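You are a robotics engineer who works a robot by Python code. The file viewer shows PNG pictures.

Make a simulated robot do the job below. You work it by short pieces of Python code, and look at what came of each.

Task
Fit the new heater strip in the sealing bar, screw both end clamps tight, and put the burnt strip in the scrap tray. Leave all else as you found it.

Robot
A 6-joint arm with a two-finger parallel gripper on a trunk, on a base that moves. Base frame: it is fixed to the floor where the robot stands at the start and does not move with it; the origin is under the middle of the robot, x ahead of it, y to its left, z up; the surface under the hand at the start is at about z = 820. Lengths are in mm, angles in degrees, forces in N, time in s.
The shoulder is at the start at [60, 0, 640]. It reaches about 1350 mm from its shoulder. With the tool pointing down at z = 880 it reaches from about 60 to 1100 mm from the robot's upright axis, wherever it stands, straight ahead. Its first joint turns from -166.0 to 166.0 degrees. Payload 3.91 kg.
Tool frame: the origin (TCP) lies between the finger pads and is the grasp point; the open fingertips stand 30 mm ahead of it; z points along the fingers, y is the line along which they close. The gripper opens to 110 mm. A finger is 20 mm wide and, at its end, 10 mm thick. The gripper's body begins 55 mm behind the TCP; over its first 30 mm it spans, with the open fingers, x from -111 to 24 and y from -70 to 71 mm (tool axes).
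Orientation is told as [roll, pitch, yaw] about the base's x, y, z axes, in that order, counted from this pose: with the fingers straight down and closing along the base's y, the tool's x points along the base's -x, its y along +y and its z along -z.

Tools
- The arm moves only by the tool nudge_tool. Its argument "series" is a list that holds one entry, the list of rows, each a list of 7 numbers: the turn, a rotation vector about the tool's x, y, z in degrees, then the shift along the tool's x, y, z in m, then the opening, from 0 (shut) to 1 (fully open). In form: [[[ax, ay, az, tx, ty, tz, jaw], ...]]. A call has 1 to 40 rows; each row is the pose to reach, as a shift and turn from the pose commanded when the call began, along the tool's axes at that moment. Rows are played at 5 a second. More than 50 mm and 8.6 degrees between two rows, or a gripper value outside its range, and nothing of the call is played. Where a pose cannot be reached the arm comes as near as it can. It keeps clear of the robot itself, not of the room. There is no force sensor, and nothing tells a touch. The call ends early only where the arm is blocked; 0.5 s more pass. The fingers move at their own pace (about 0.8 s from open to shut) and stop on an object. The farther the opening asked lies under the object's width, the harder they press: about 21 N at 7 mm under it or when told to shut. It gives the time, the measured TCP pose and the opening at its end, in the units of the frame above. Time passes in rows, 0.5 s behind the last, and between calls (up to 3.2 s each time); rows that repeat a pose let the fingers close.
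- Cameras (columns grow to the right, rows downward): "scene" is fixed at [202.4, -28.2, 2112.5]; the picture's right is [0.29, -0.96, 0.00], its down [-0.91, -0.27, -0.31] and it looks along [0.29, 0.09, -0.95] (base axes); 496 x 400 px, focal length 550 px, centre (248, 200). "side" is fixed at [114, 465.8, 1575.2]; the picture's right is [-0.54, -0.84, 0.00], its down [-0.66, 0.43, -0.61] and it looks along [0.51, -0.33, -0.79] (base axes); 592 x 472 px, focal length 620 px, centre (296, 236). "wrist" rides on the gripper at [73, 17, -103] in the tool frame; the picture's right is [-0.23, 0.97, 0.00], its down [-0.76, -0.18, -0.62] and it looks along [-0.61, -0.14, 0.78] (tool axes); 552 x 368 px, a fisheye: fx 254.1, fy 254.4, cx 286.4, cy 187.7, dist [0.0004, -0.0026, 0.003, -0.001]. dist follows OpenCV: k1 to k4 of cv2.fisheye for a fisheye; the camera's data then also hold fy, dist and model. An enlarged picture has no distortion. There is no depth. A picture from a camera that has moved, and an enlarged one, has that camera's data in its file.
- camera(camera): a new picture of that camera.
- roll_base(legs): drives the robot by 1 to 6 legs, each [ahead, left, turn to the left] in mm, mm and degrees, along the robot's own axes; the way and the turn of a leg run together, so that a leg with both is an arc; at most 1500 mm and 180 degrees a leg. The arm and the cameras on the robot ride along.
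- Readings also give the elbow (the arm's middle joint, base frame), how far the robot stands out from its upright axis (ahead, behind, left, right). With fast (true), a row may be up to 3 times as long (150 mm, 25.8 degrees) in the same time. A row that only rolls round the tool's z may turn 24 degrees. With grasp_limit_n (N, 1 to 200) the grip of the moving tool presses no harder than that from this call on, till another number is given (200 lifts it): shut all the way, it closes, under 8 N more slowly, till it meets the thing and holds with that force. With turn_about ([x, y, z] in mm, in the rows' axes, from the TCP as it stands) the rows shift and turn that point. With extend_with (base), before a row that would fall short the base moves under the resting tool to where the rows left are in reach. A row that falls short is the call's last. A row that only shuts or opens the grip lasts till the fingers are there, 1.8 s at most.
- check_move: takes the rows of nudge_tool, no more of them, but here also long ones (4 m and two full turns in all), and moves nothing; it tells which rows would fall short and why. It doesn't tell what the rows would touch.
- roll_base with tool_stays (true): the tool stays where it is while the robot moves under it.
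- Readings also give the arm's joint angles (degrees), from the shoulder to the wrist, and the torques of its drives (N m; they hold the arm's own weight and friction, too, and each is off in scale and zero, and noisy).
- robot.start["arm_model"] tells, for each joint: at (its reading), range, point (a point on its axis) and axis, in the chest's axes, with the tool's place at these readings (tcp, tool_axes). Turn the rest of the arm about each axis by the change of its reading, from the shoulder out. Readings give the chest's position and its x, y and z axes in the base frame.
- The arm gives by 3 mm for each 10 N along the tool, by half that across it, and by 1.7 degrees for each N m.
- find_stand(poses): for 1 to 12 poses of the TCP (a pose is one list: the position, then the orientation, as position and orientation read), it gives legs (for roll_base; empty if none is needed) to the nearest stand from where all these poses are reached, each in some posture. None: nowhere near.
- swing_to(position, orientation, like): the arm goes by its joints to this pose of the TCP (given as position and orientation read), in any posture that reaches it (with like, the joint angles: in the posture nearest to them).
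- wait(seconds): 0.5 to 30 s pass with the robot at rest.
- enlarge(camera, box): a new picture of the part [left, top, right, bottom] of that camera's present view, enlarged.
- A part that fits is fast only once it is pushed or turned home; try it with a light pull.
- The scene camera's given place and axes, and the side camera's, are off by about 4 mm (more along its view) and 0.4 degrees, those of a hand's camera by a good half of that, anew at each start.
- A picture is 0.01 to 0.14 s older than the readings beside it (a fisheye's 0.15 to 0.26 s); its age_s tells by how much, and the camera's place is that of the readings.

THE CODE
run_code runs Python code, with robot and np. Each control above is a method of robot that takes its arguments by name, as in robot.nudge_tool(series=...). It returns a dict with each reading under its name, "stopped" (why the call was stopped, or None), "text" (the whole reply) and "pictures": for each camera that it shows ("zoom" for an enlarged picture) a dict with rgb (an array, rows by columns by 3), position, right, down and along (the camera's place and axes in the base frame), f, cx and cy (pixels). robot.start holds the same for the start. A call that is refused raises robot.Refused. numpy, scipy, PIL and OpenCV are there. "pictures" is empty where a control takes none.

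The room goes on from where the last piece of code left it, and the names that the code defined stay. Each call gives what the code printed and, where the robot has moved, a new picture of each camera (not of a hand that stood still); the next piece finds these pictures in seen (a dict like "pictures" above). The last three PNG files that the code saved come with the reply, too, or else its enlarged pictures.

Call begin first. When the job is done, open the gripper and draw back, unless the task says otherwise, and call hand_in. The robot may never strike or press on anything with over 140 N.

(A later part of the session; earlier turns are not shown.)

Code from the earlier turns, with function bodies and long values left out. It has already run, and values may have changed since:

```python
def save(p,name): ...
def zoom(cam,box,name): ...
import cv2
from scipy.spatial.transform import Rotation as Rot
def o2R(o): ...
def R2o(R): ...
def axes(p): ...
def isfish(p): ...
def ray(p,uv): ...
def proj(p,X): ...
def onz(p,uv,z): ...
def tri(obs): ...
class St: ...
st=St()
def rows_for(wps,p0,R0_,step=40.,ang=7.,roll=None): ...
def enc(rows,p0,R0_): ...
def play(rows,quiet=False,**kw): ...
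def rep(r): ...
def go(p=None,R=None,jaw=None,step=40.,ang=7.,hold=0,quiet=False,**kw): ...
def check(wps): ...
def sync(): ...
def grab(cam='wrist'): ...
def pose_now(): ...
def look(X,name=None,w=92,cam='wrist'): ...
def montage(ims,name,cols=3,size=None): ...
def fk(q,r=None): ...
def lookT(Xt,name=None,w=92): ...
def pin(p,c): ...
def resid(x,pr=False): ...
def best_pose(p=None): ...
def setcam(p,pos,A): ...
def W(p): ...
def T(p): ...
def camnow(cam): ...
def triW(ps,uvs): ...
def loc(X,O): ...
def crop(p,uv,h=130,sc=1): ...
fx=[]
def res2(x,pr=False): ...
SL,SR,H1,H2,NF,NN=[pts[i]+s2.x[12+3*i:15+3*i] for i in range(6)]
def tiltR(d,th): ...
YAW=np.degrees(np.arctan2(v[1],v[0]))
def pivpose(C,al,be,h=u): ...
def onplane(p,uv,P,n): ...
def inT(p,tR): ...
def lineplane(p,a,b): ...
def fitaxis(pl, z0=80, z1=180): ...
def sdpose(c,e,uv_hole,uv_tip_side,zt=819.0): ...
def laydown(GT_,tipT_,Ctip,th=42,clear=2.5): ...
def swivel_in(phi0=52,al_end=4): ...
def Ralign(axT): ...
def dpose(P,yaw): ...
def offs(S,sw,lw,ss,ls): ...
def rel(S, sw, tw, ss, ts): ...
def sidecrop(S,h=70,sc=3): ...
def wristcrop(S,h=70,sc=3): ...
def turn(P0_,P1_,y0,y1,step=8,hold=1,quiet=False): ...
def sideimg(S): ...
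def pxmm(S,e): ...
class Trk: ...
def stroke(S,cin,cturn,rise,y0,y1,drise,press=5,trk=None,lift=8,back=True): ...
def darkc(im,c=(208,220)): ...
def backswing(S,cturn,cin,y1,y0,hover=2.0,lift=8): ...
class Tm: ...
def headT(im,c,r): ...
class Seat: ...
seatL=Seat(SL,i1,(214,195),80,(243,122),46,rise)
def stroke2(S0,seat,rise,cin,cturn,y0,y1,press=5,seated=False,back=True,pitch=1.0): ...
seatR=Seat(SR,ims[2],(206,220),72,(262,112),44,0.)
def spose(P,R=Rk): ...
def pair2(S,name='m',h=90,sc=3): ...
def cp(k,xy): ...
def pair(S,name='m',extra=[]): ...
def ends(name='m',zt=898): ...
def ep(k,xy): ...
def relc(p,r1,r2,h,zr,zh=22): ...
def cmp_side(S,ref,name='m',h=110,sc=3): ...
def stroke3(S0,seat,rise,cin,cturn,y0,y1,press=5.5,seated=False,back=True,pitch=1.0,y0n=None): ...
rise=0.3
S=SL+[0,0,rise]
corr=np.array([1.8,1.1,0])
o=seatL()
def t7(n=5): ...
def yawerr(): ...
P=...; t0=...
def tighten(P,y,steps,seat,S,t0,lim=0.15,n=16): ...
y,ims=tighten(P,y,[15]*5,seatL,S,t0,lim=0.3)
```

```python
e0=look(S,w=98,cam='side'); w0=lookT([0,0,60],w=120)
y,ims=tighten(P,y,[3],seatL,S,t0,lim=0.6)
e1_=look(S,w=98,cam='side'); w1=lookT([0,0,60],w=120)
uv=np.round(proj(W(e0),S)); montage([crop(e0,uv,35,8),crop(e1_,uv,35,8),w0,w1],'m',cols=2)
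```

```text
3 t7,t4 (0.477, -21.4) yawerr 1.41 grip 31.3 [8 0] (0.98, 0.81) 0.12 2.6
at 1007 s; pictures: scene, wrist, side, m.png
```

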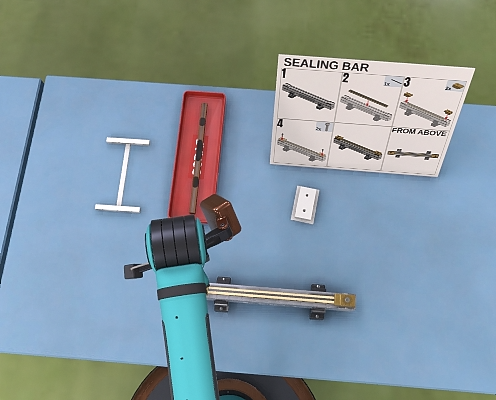

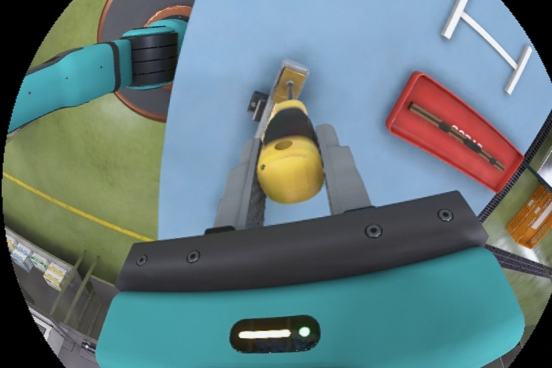

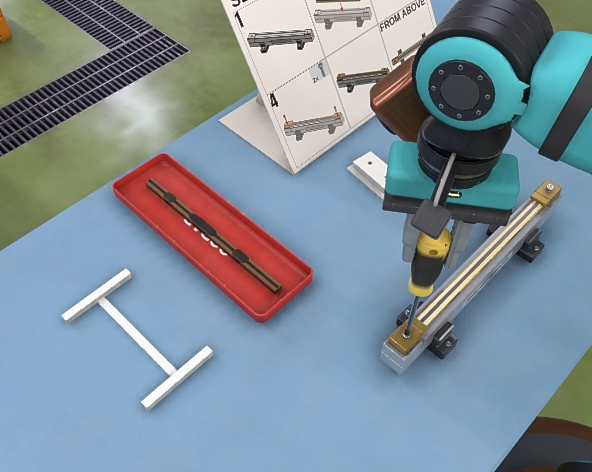

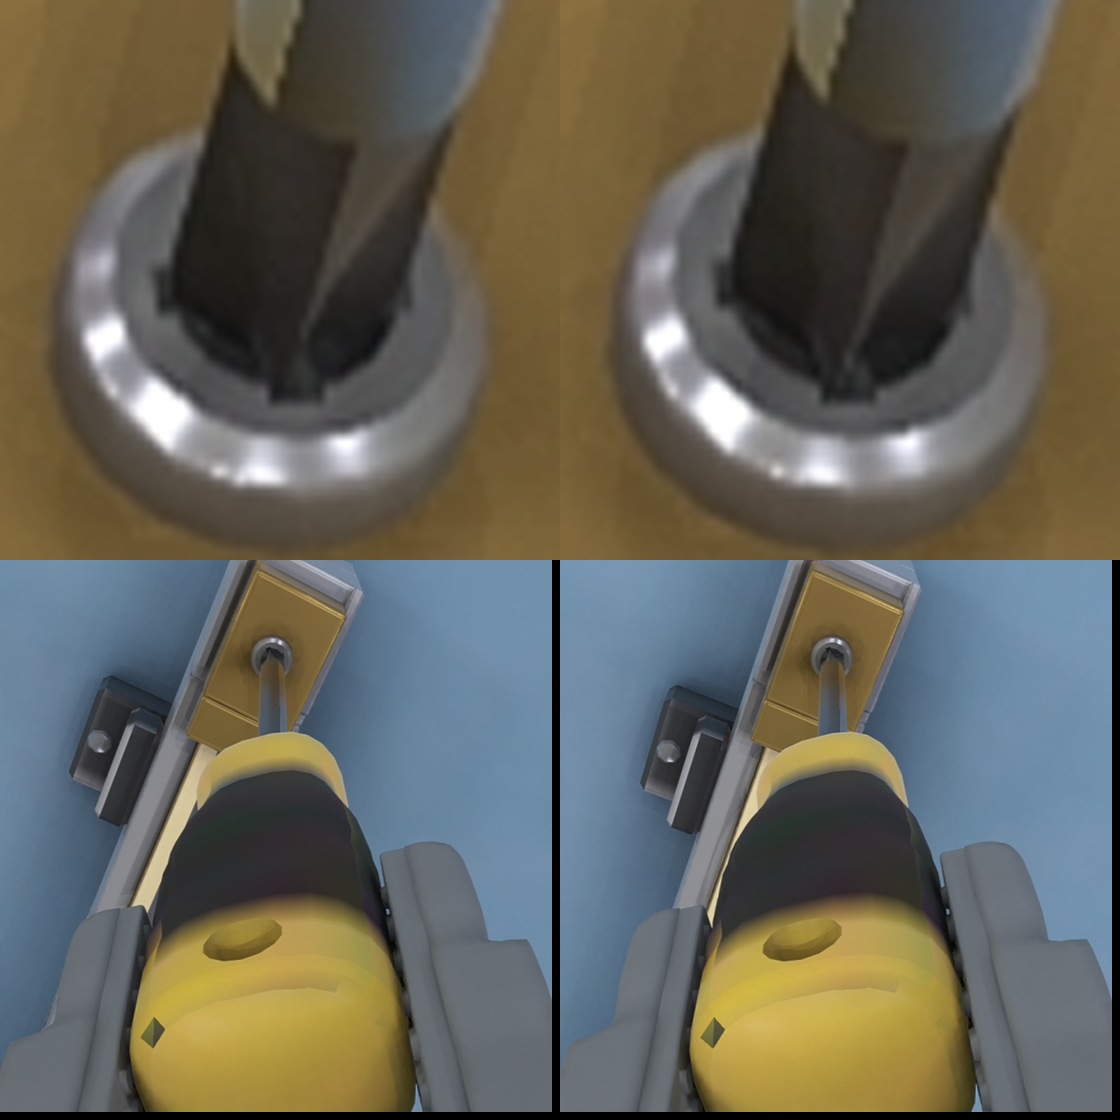

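```python
def tighten2(P,y,steps,S,t0,lim=0.7,n=12):
    ims=[];tot=0
    for s_ in steps:
        r=turn(P,P,y,y-s_,step=3,quiet=True); y-=s_; tot+=s_; t_first=r['joint torques'][6]; tt=t7(n); lag=r['position'][2]-st.p[2]
        e=look(S,w=98,cam='side'); uv=np.round(proj(W(e),S))
        print(tot,'t7 first',t_first,'avg',tt,'yawerr',yawerr(),'grip',r['grip_width'],'lag',round(lag,1)); ims.append((crop(e,uv,35,4),wristcrop(S,35,4)))
        if abs(tt[0]-t0)>lim or r['grip_width']>31.9 or lag>5.3: break
    return y,ims
y,ims=tighten2(P,y,[6]*5,S,t0); print(y)
montage([i[1] for i in ims]+[i[0] for i in ims],'m',cols=len(ims))
```

```text
6 t7 first 0.83 avg (0.583, -20.0) yawerr 1.12 grip 31.3 lag 4.1
12 t7 first 0.54 avg (0.493, -21.7) yawerr 1.13 grip 31.3 lag 4.1
18 t7 first 0.86 avg (0.641, -19.9) yawerr 1.32 grip 31.3 lag 4.1
24 t7 first 0.18 avg (0.54, -20.0) yawerr 1.32 grip 31.6 lag 2.8
30 t7 first 0.97 avg (0.665, -19.9) yawerr 1.71 grip 31.6 lag 2.8
-73.61939930975763
at 1040 s; pictures: scene, wrist, side, m.png
```

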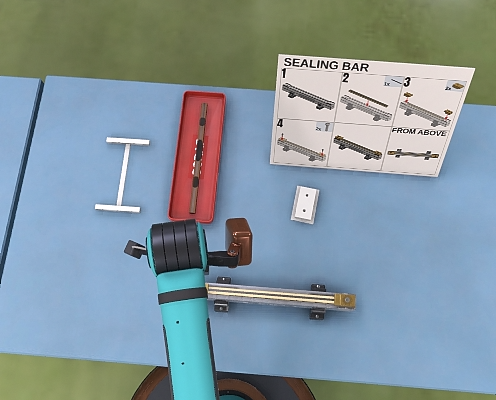

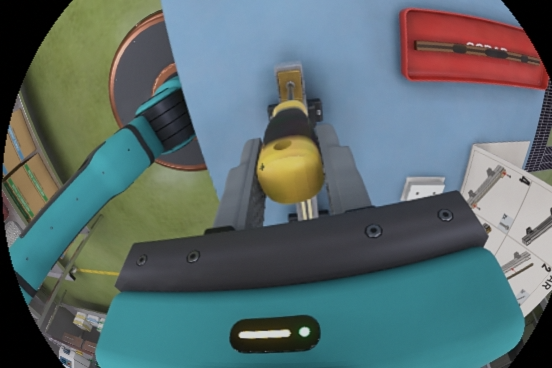

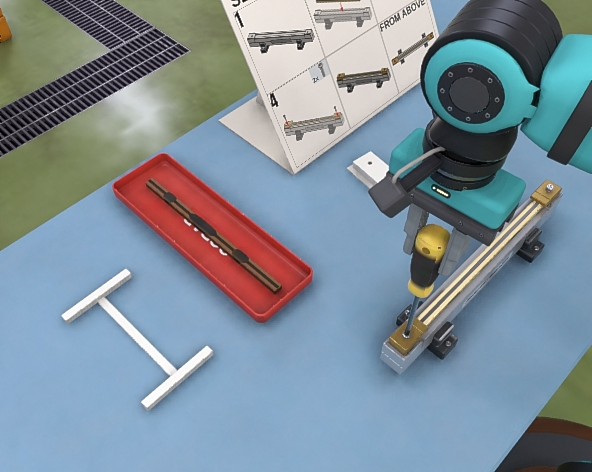

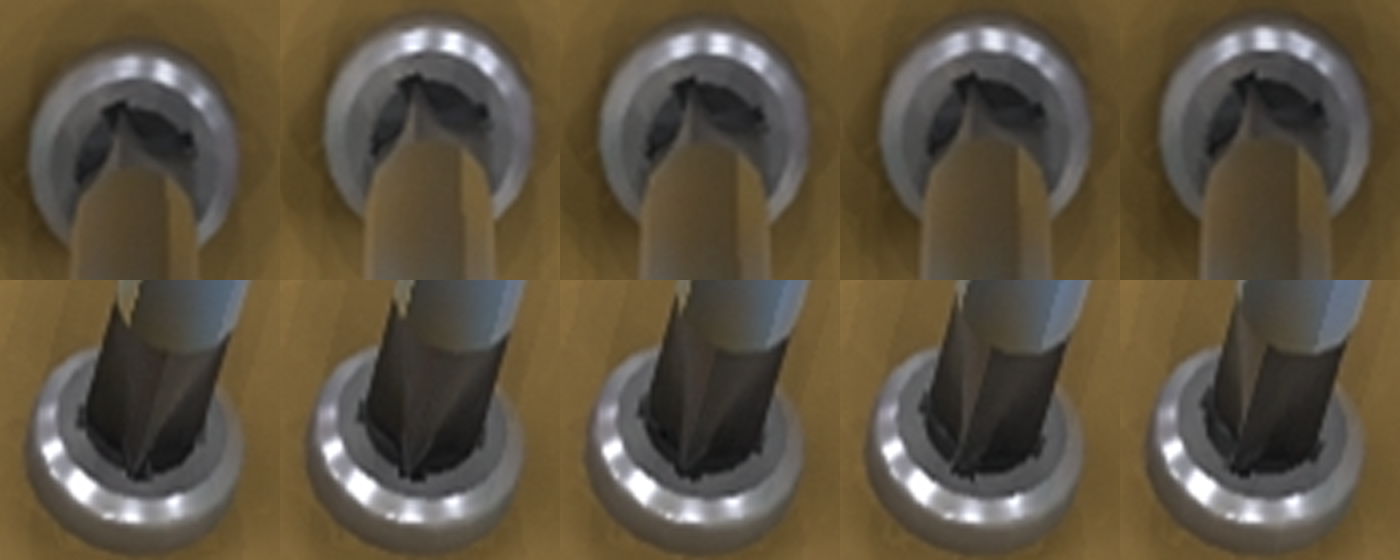

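```python
turn(P,P,y,y+2.0,step=1,quiet=True); y+=2.0
print(t7(4),yawerr())
go(*dpose(P+[0,0,18],y),step=1.5,hold=1)
go(*dpose(P+[0,0,52],y),step=10,hold=1)
a=cmp_side(SL,fx[0][0],name=None)
montage([a[0],a[1],wristcrop(SL,110,3)],'m',cols=3,size=560)
```

```text
(0.193, -20.2) -0.18
pos [351.3, 149.2, 1102.4] ori [-0.1, 2.3, -71.8] grip 31.6 err [-0.42 -0.47  1.59] [-0.12  0.15 -0.17] q [-25.9, -25.5, 0.0, 108.4, 2.3, 96.7, 97.9]
pos [349.7, 149.4, 1136.4] ori [-0.1, 2.3, -71.8] grip 31.6 err [-2.02 -0.27  1.59] [-0.12  0.15 -0.17] q [-25.9, -24.8, 0.0, 104.3, 2.3, 100.1, 98.0]
at 1046 s; pictures: scene, wrist, side, m.png
```

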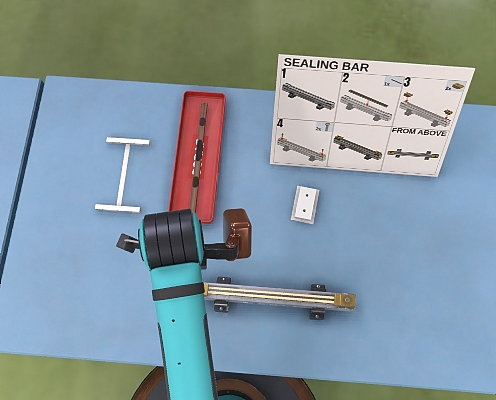

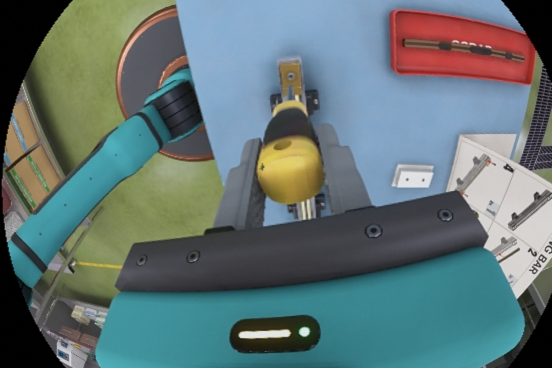

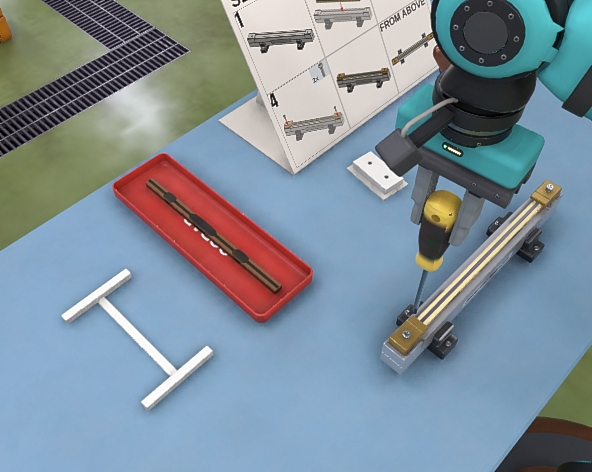

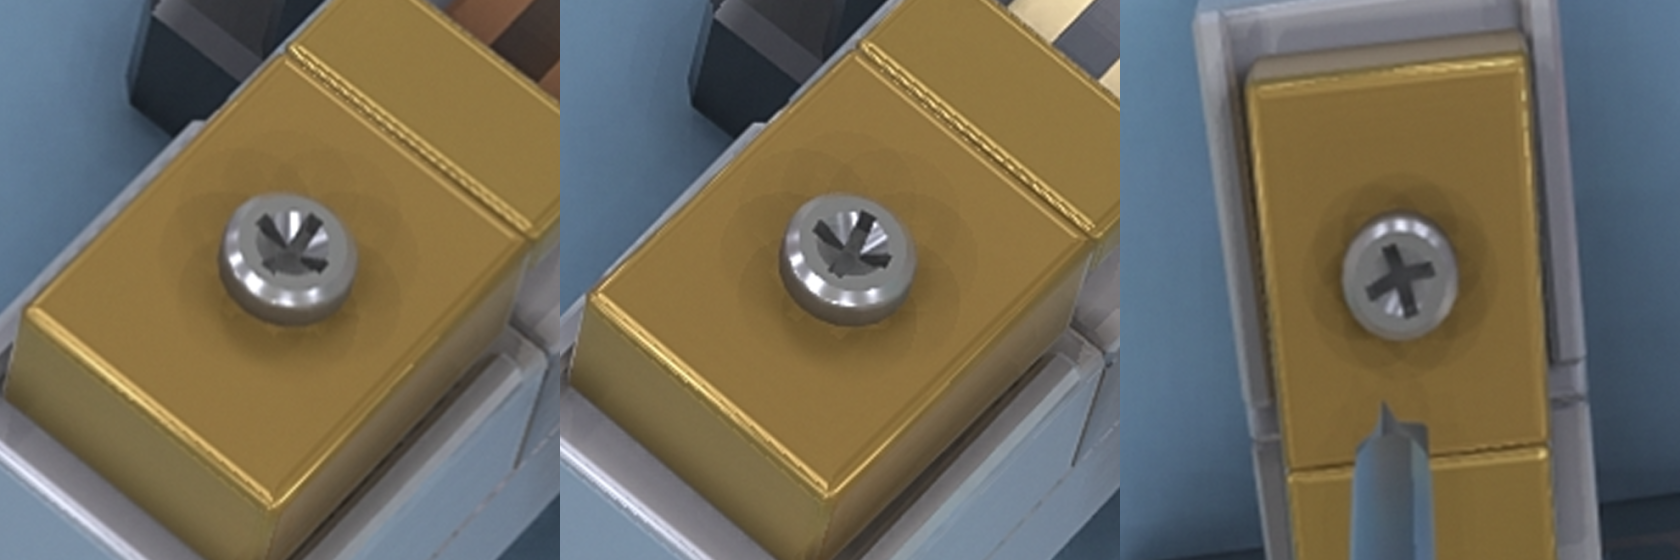

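```python
SRc=SR+[0,0,-1.5]
Ph=P+[0,0,62]
go(*dpose(Ph,y),step=10,quiet=True)
Pr=SR+[1.8,-0.5,50]
turn(Ph,Pr,y,YAW+92,step=7,hold=1)
go(*dpose(SRc+[1.8,-0.5,3.97+10],YAW+92),step=8,hold=1)
pair(SR+[0,0,3.97])
```

```text
pos [421.4, -177.0, 1140.5] ori [0.0, 2.6, 104.2] grip 31.6 err [-2.15 -1.25  0.48] [-0.21 -0.14 -0.18] q [25.2, -18.0, 0.0, 99.3, -2.0, 97.1, -129.8]
pos [422.0, -175.5, 1103.2] ori [0.0, 2.6, 104.2] grip 31.6 err [-1.55  0.25  0.71] [-0.21 -0.14 -0.18] q [25.1, -18.7, 0.0, 103.8, -2.0, 93.4, -129.5]
at 1054 s; pictures: scene, wrist, side, m.png
```

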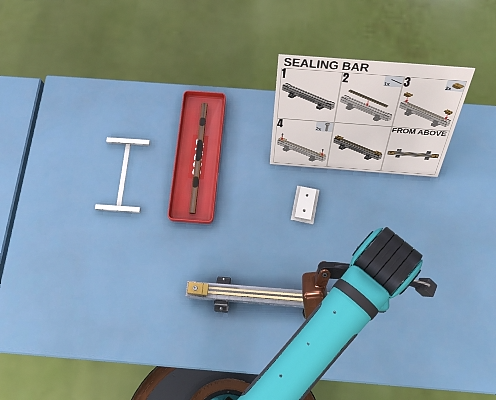

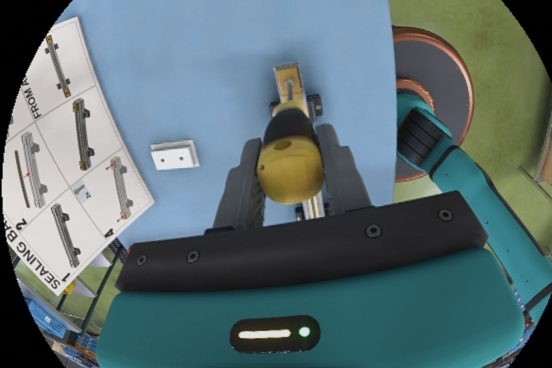

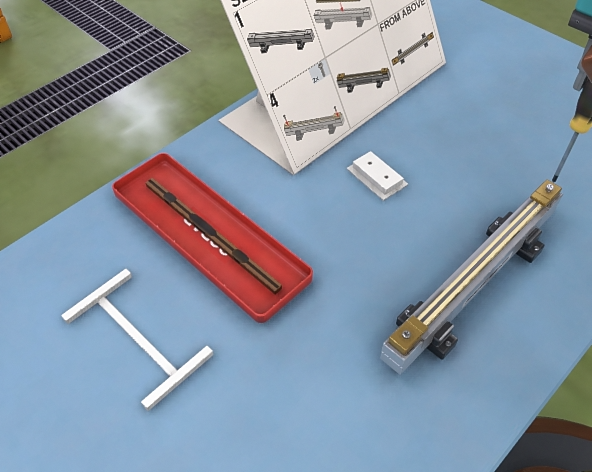

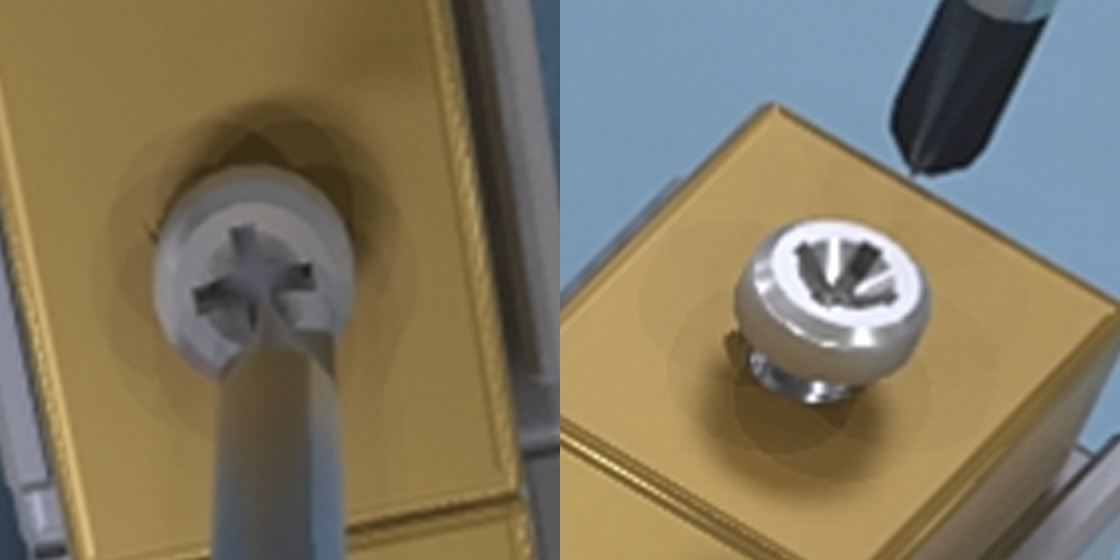

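```python
S=SR+[0,0,3.97]
print(rel(S,(254,272),(267,303),(285,270),(354,180)))
go(*dpose(SRc+[1.8,-0.5,3.97+3.5],YAW+92),step=3,hold=1)
pair(S)
```

```text
(array([-0.91, -0.56,  8.67]), array([0.27, 0.27]))
pos [420.5, -176.2, 1096.9] ori [0.0, 2.6, 104.2] grip 31.6 err [-3.05 -0.45  0.91] [-0.21 -0.14 -0.18] q [25.1, -18.8, 0.0, 104.5, -2.0, 92.7, -129.5]
at 1055 s; pictures: scene, wrist, side, m.png
```

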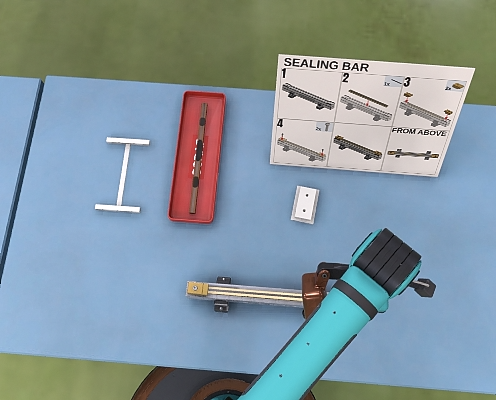

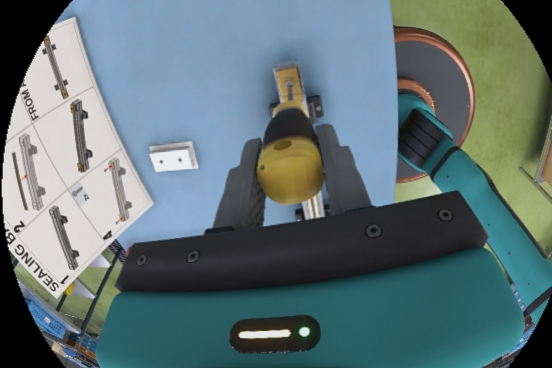

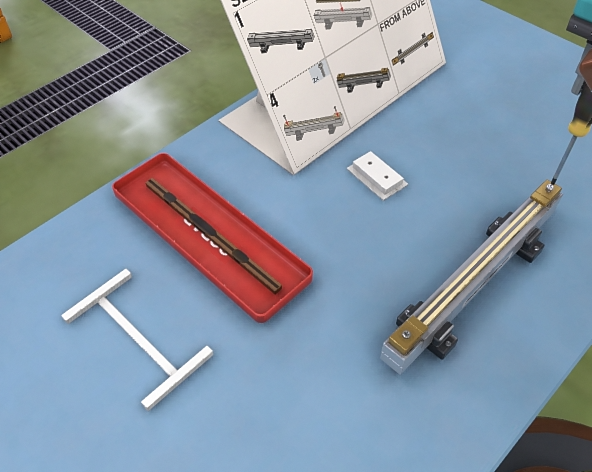

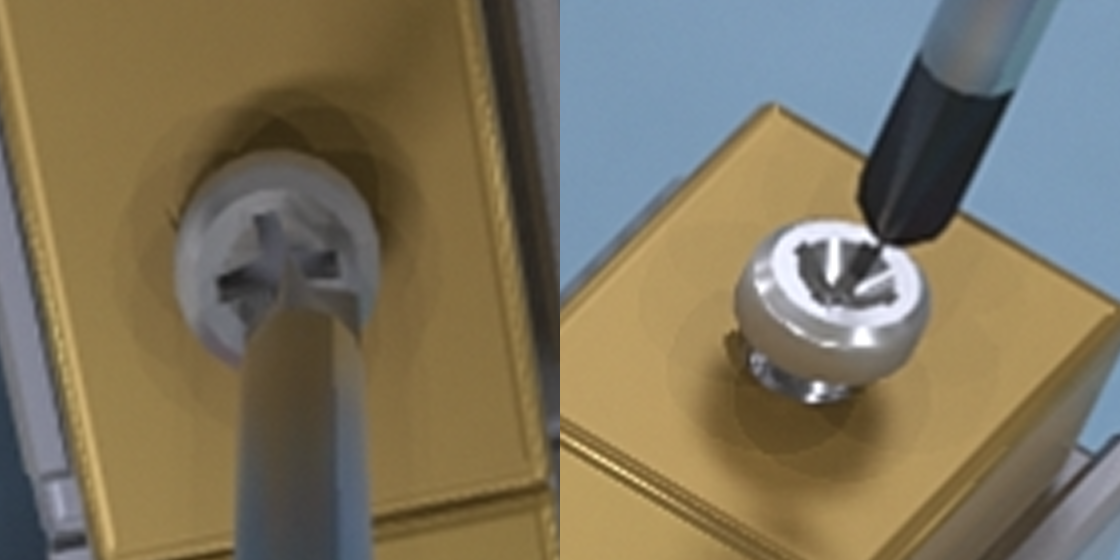

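```python
o,er=rel(S,(279,257),(291,260),(285,270),(320,247)); print(o,er)
cin=np.array([1.8,-0.5])-o[:2]; print(cin)
go(*dpose(SRc+[cin[0],cin[1],3.97+2.5],YAW+92),step=3,hold=1)
pair(S)
```

```text
[-0.83 -0.57  2.65] [0.25 0.25]
[2.63 0.07]
pos [422.0, -176.2, 1095.7] ori [0.0, 2.6, 104.2] grip 31.6 err [-2.38 -1.01  0.71] [-0.21 -0.14 -0.18] q [25.1, -18.7, 0.0, 104.6, -2.0, 92.6, -129.5]
at 1056 s; pictures: scene, wrist, side, m.png
```

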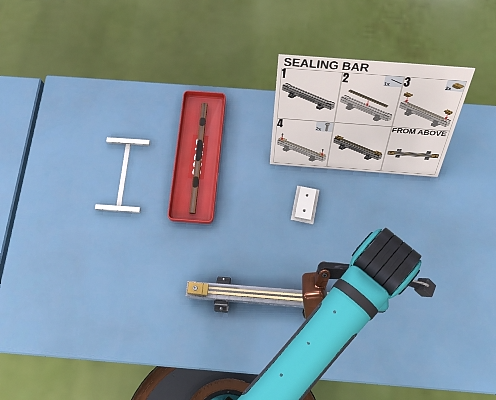

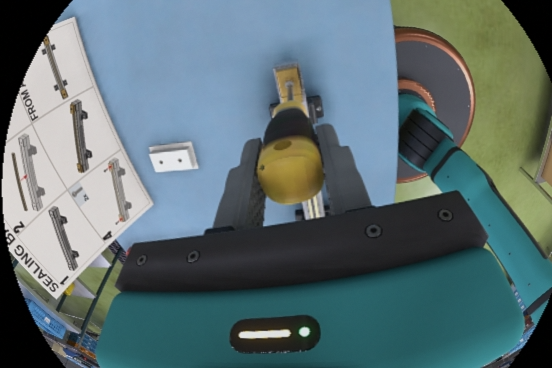

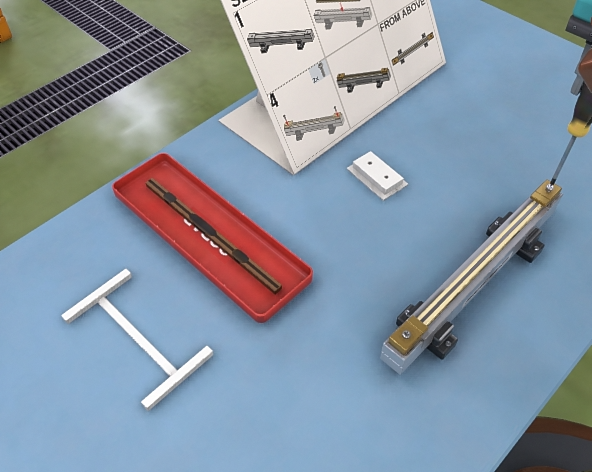

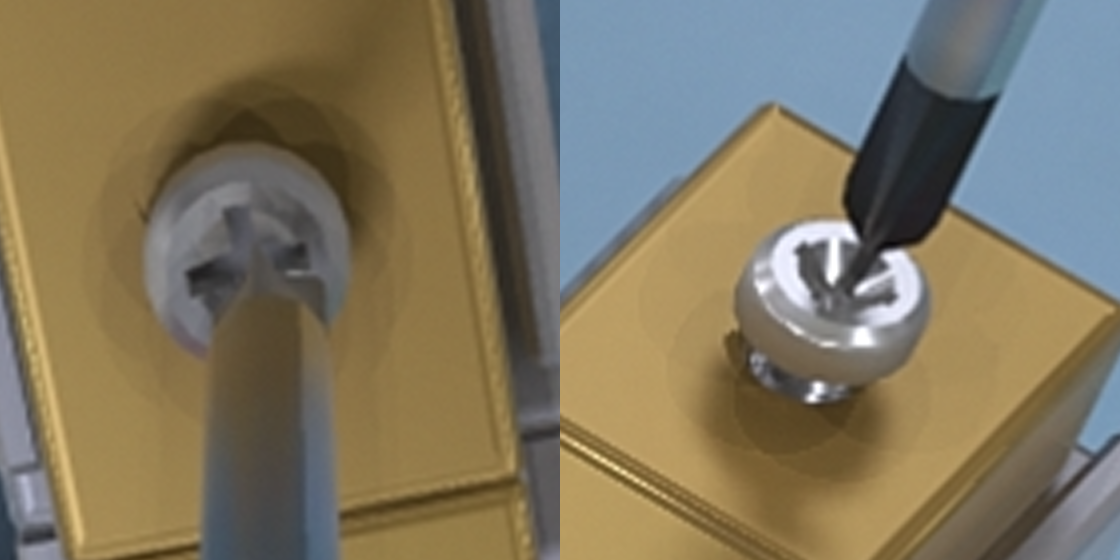

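```python
o,er=rel(S,(248,250),(260,252),(285,270),(306,252)); print(o,er)
cin=cin-0.7*o[:2]; print(cin)
go(*dpose(SRc+[cin[0],cin[1],3.97+1.5],YAW+92),step=1.5,hold=1)
i0=seatR()
go(*dpose(SRc+[cin[0],cin[1],3.97-5],YAW+92),step=1.5,hold=1)
i1=seatR(); print(i0['d'],i0['rise'],i0['q'],i1['d'],i1['rise'],i1['q'])
pair(S,extra=[])
```

```text
[-0.58 -0.34  1.91] [0.03 0.03]
[3.03 0.31]
pos [422.3, -176.1, 1095.6] ori [0.0, 2.6, 104.2] grip 31.6 err [-2.48 -1.15  1.61] [-0.21 -0.14 -0.18] q [24.9, -18.7, 0.0, 104.6, -2.0, 92.5, -129.3]
pos [422.4, -176.3, 1090.8] ori [0.3, 2.5, 104.3] grip 31.6 err [-2.38 -1.35  3.31] [-0.19  0.18 -0.09] q [24.8, -18.6, 0.0, 105.2, -2.2, 92.1, -129.1]
[ 13 -45] 3.97 (0.97, 0.85) [0 0] 3.97 (0.98, 0.84)
at 1058 s; pictures: scene, wrist, side, m.png
```

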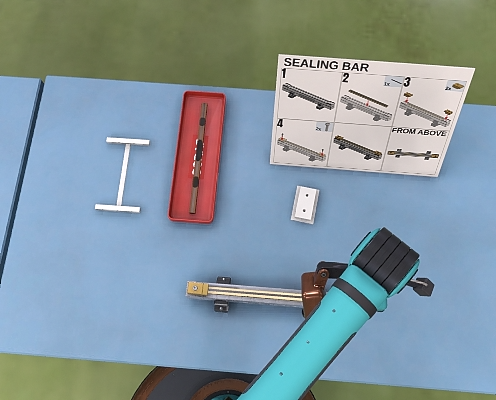

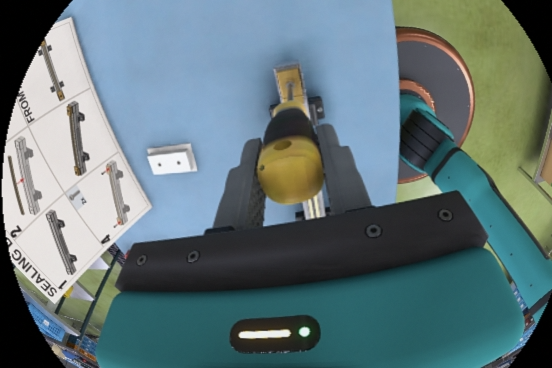

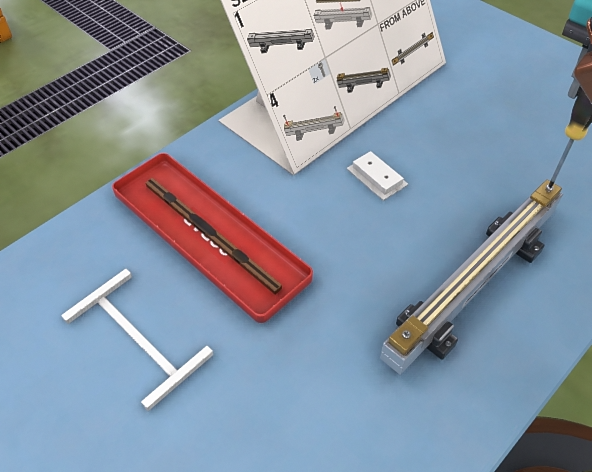

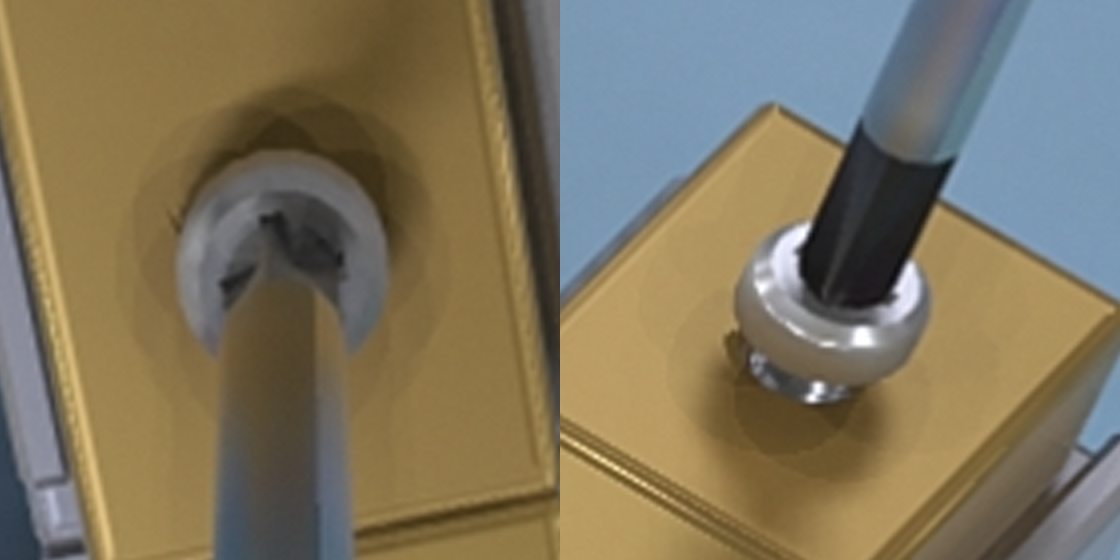

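```python
cin=np.array([2.8,0.1]); cturn=np.array([2.1,-0.2])
ok,ims,rise=stroke3(SRc,seatR,3.97,cin,cturn,YAW+92,YAW-180,seated=True)
print(ok,rise)
montage(ims+[wristcrop(SR+[0,0,rise],70,4)],'m',cols=2,size=560)
```

```text
seat [0 0] 3.97 | end [1 2] 3.24 (0.98, 0.88) t7 0.26 t4 -21.31 | hover [ 37 -48] 3.24 (0.98, 0.84)
True 3.24
at 1076 s; pictures: scene, wrist, side, m.png
```

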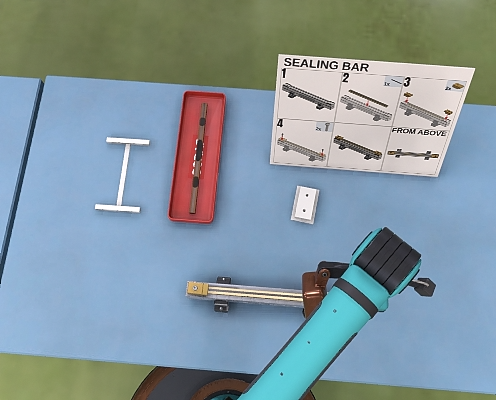

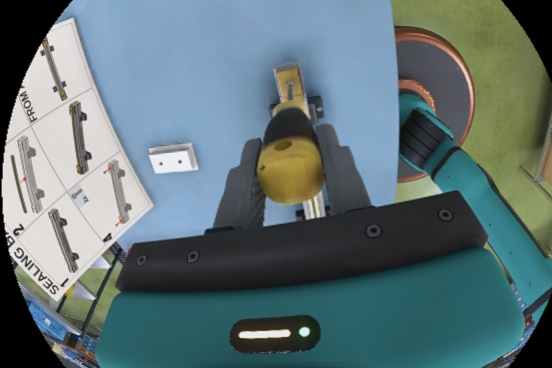

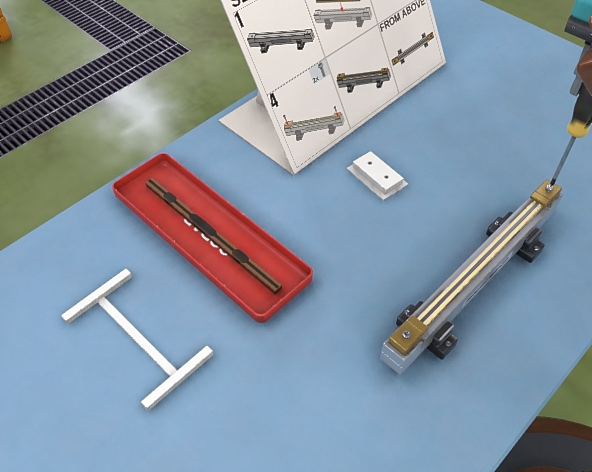

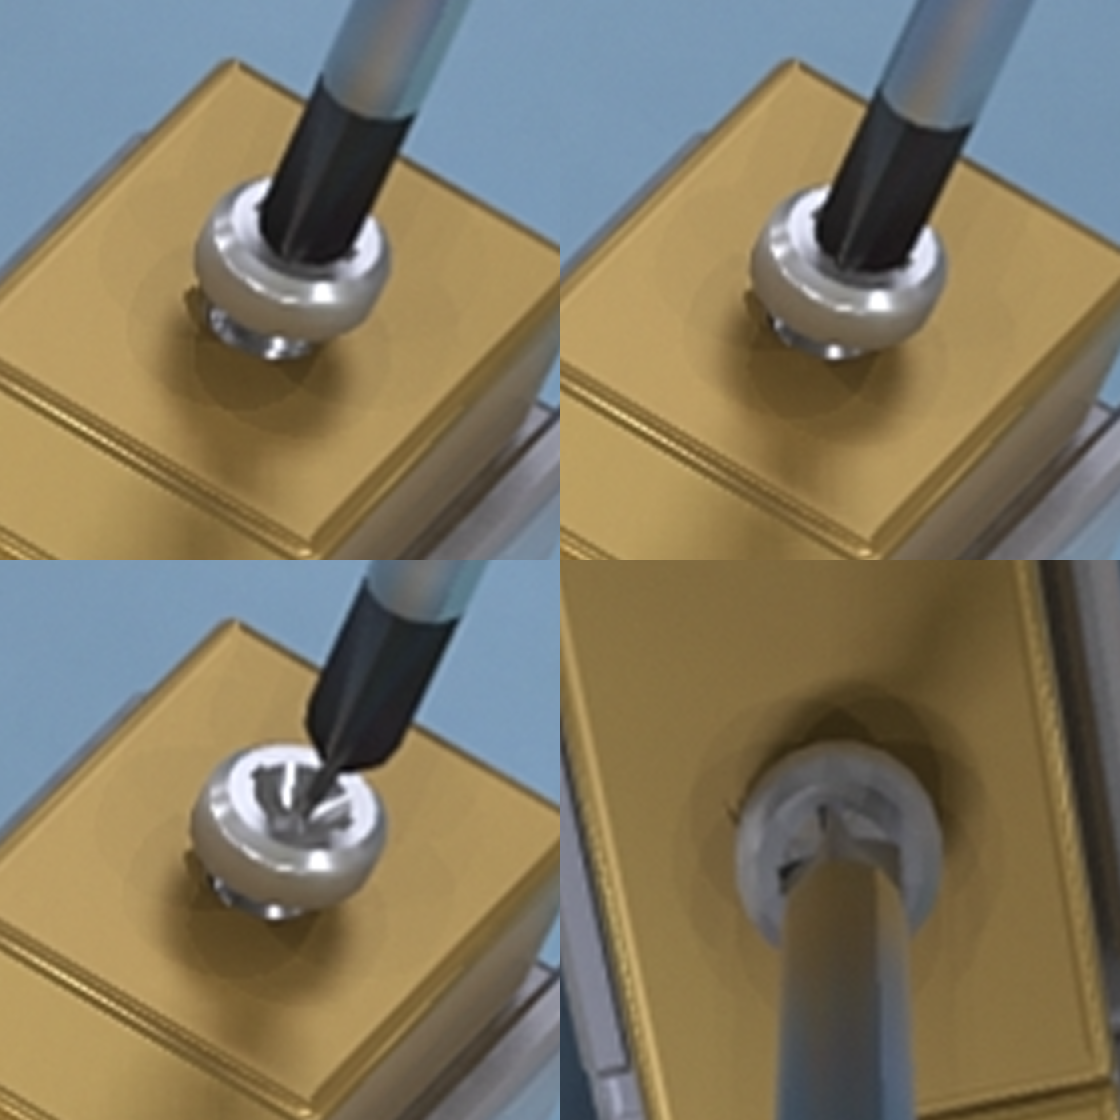

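```python
allims=[]
for k in range(2):
    ok,ims,r2=stroke3(SRc,seatR,rise,cin,cturn,YAW+92,YAW-180)
    allims+=ims
    print(k,ok,r2)
    if not ok or abs((rise-r2)-0.75)>0.3: rise=r2; break
    rise=r2
montage(allims,'m',cols=3,size=420)
```

```text
seat [1 1] 3.24 | end [0 2] 2.37 (0.98, 0.89) t7 0.18 t4 -19.69 | hover [ 27 -54] 2.52 (0.98, 0.85)
0 True 2.52
seat [1 2] 2.37 | end [2 2] 1.65 (0.99, 0.92) t7 0.03 t4 -19.63 | hover [ 29 -64] 1.69 (0.99, 0.85)
1 True 1.69
at 1115 s; pictures: scene, wrist, side, m.png
```

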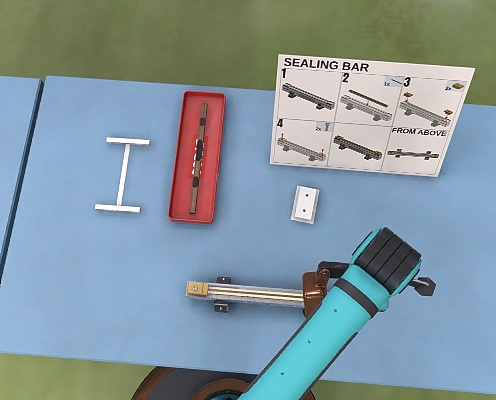

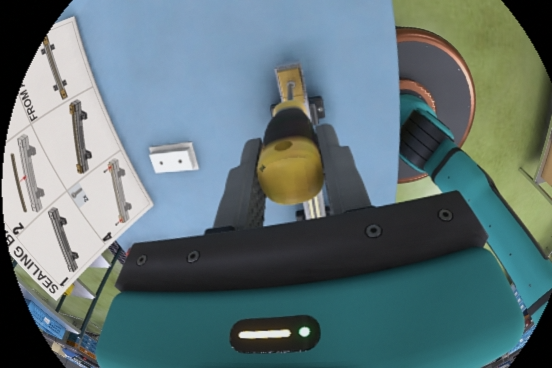

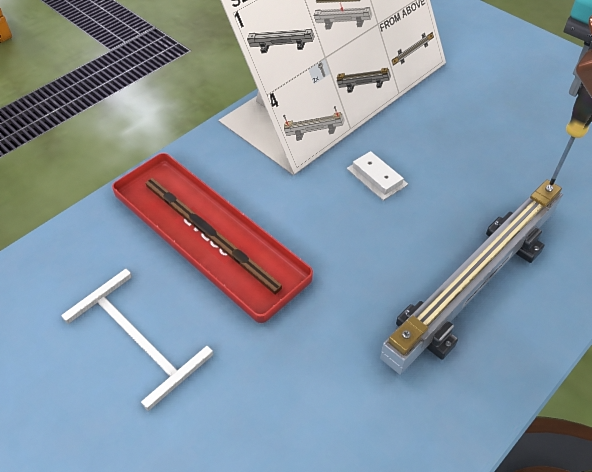

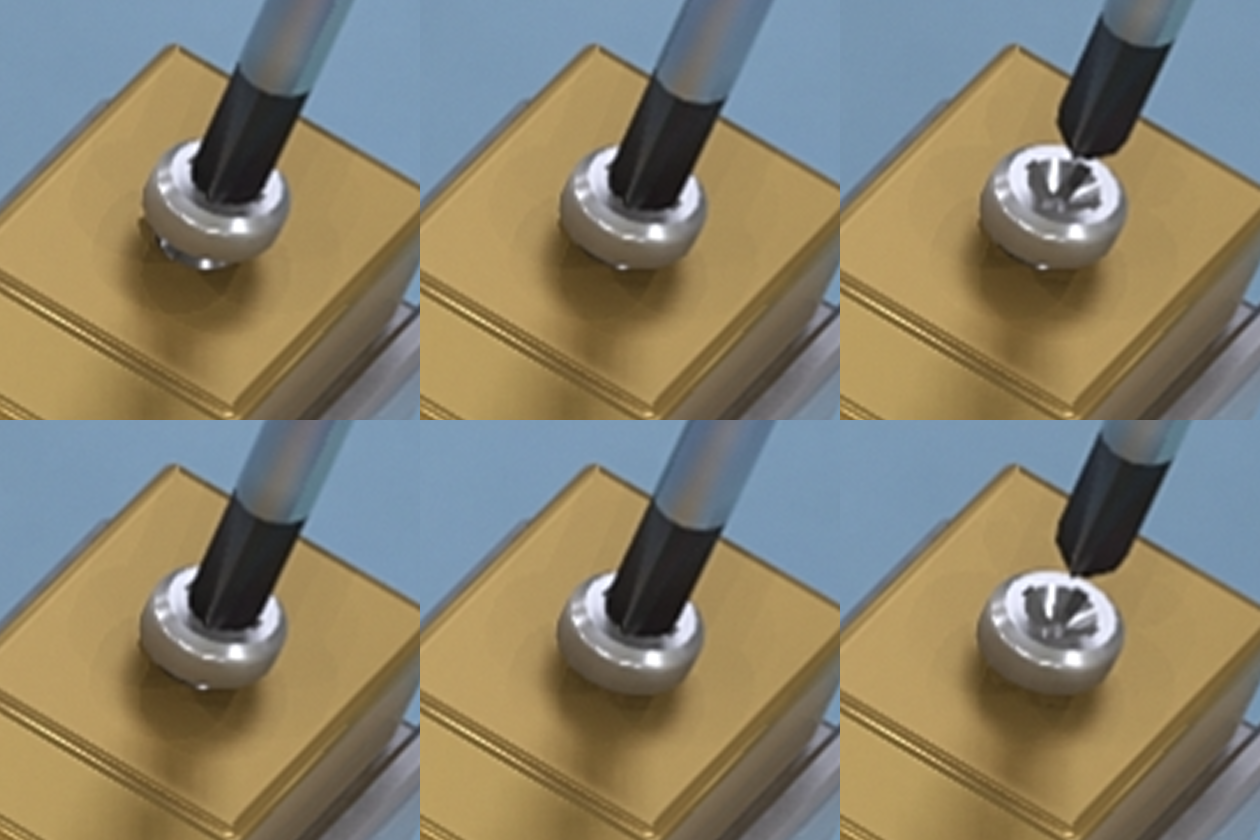

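```python
allims=[]
for k in range(2):
    ok,ims,r2=stroke3(SRc,seatR,rise,cin,cturn,YAW+92,YAW-180)
    allims+=ims
    print(k,ok,r2)
    if not ok or abs((rise-r2)-0.75)>0.3: rise=r2; break
    rise=r2
montage(allims,'m',cols=3,size=420)
```

```text
NOT SEATED [ 20 -44] (0.99, 0.85) 1.65
0 False 1.65
at 1116 s; pictures: scene, wrist, side, m.png
```

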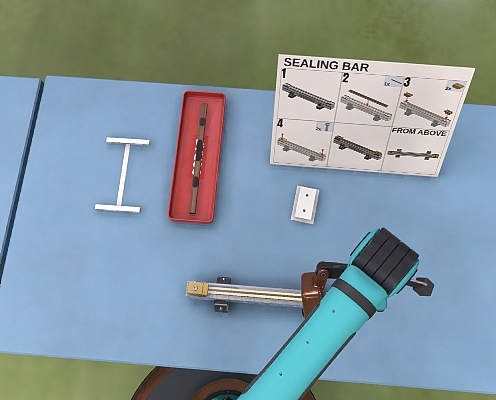

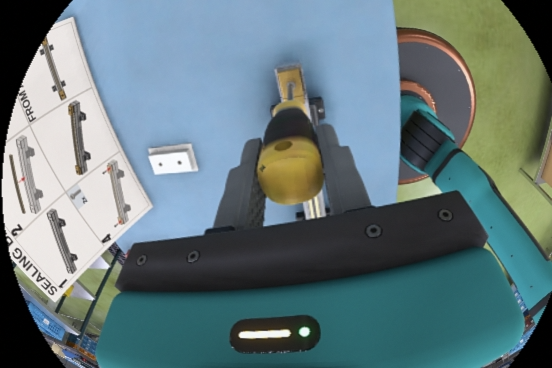

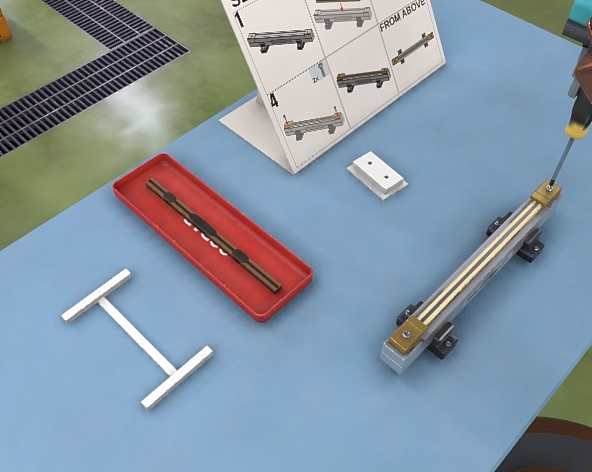

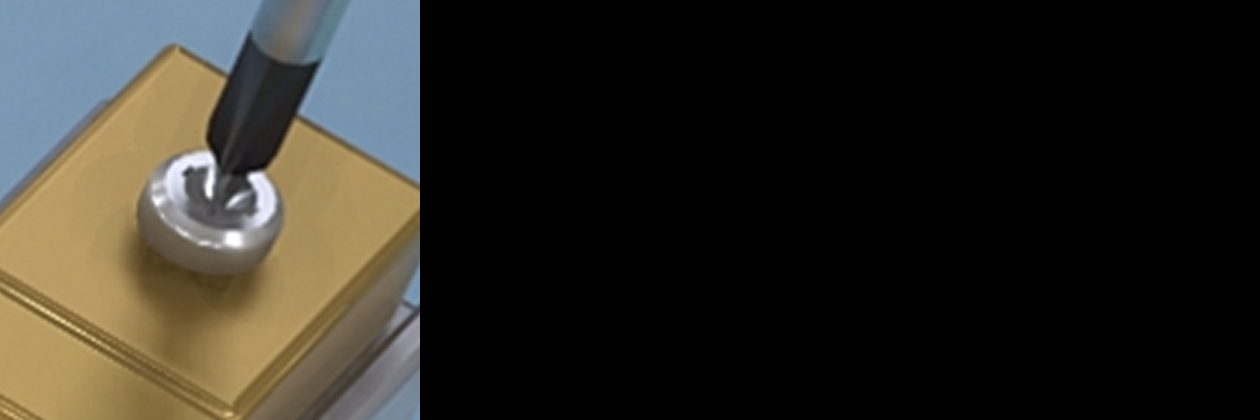

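```python
print(st.last['position'],st.p)
S=SR+[0,0,1.68]
go(*dpose(SRc+[cin[0],cin[1],1.68+3],YAW+92),step=2,hold=2)
pair(S)
```

```text
[423.7, -176.2, 1091.3] [ 424.55 -175.15 1085.21]
pos [423.5, -176.4, 1092.1] ori [0.2, 2.4, 104.4] grip 31.1 err [-1.05 -1.25 -1.1 ] [-0.07  0.11  0.01] q [24.9, -18.8, 0.0, 105.0, -2.0, 92.4, -129.4]
at 1118 s; pictures: scene, wrist, side, m.png
```

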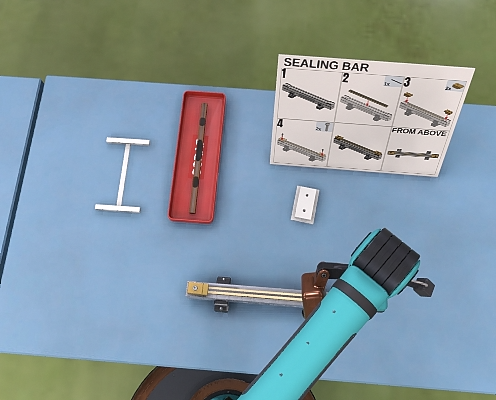

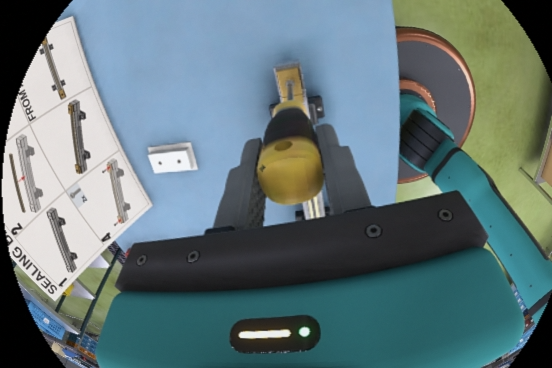

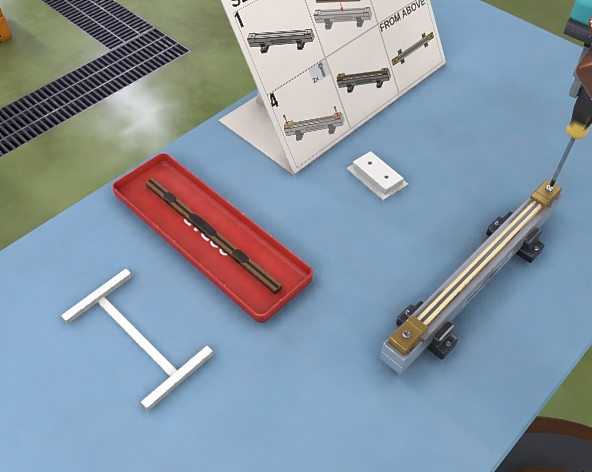

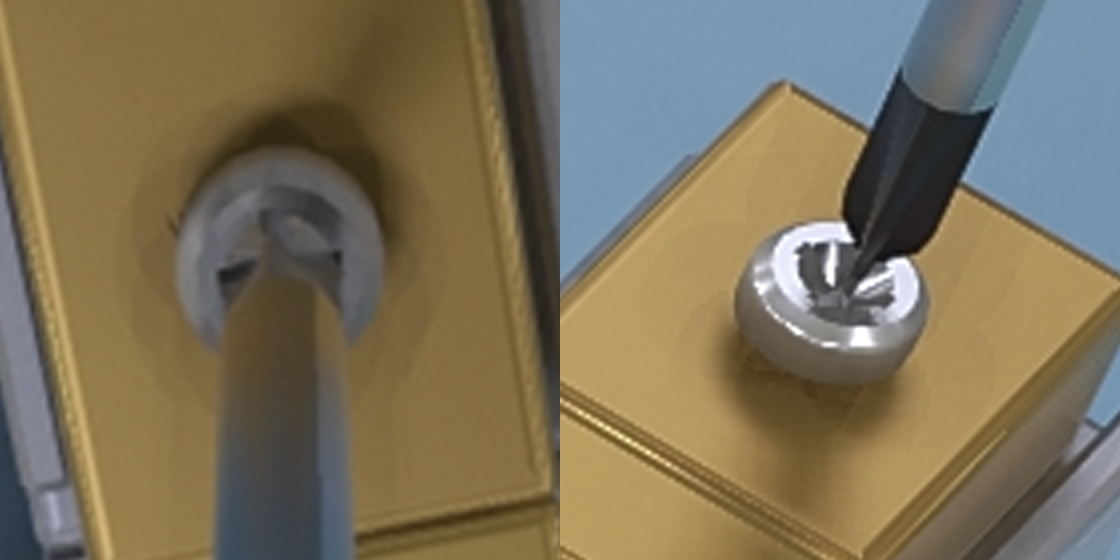

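```python
o,er=rel(S,(281,252),(274,240),(285,270),(303,262)); print(o,er)
cin2=cin-o[:2]; print(cin2)
go(*dpose(SRc+[cin2[0],cin2[1],1.68+5],YAW+92),step=2,hold=1)
go(*dpose(SRc+[cin2[0],cin2[1],1.68+2],YAW+92),step=1.5,hold=1)
pair(S)
```

```text
[ 0.02 -0.84  0.49] [0.4 0.4]
[2.78 0.94]
pos [422.4, -175.8, 1095.2] ori [0.2, 2.4, 104.4] grip 31.1 err [-2.13 -1.48  0.  ] [-0.07  0.11  0.01] q [24.8, -18.7, 0.0, 104.7, -2.0, 92.6, -129.3]
pos [423.0, -175.7, 1092.5] ori [0.2, 2.4, 104.4] grip 31.1 err [-1.53 -1.38  0.3 ] [-0.07  0.11  0.01] q [24.8, -18.7, 0.0, 105.0, -2.0, 92.3, -129.3]
at 1119 s; pictures: scene, wrist, side, m.png
```

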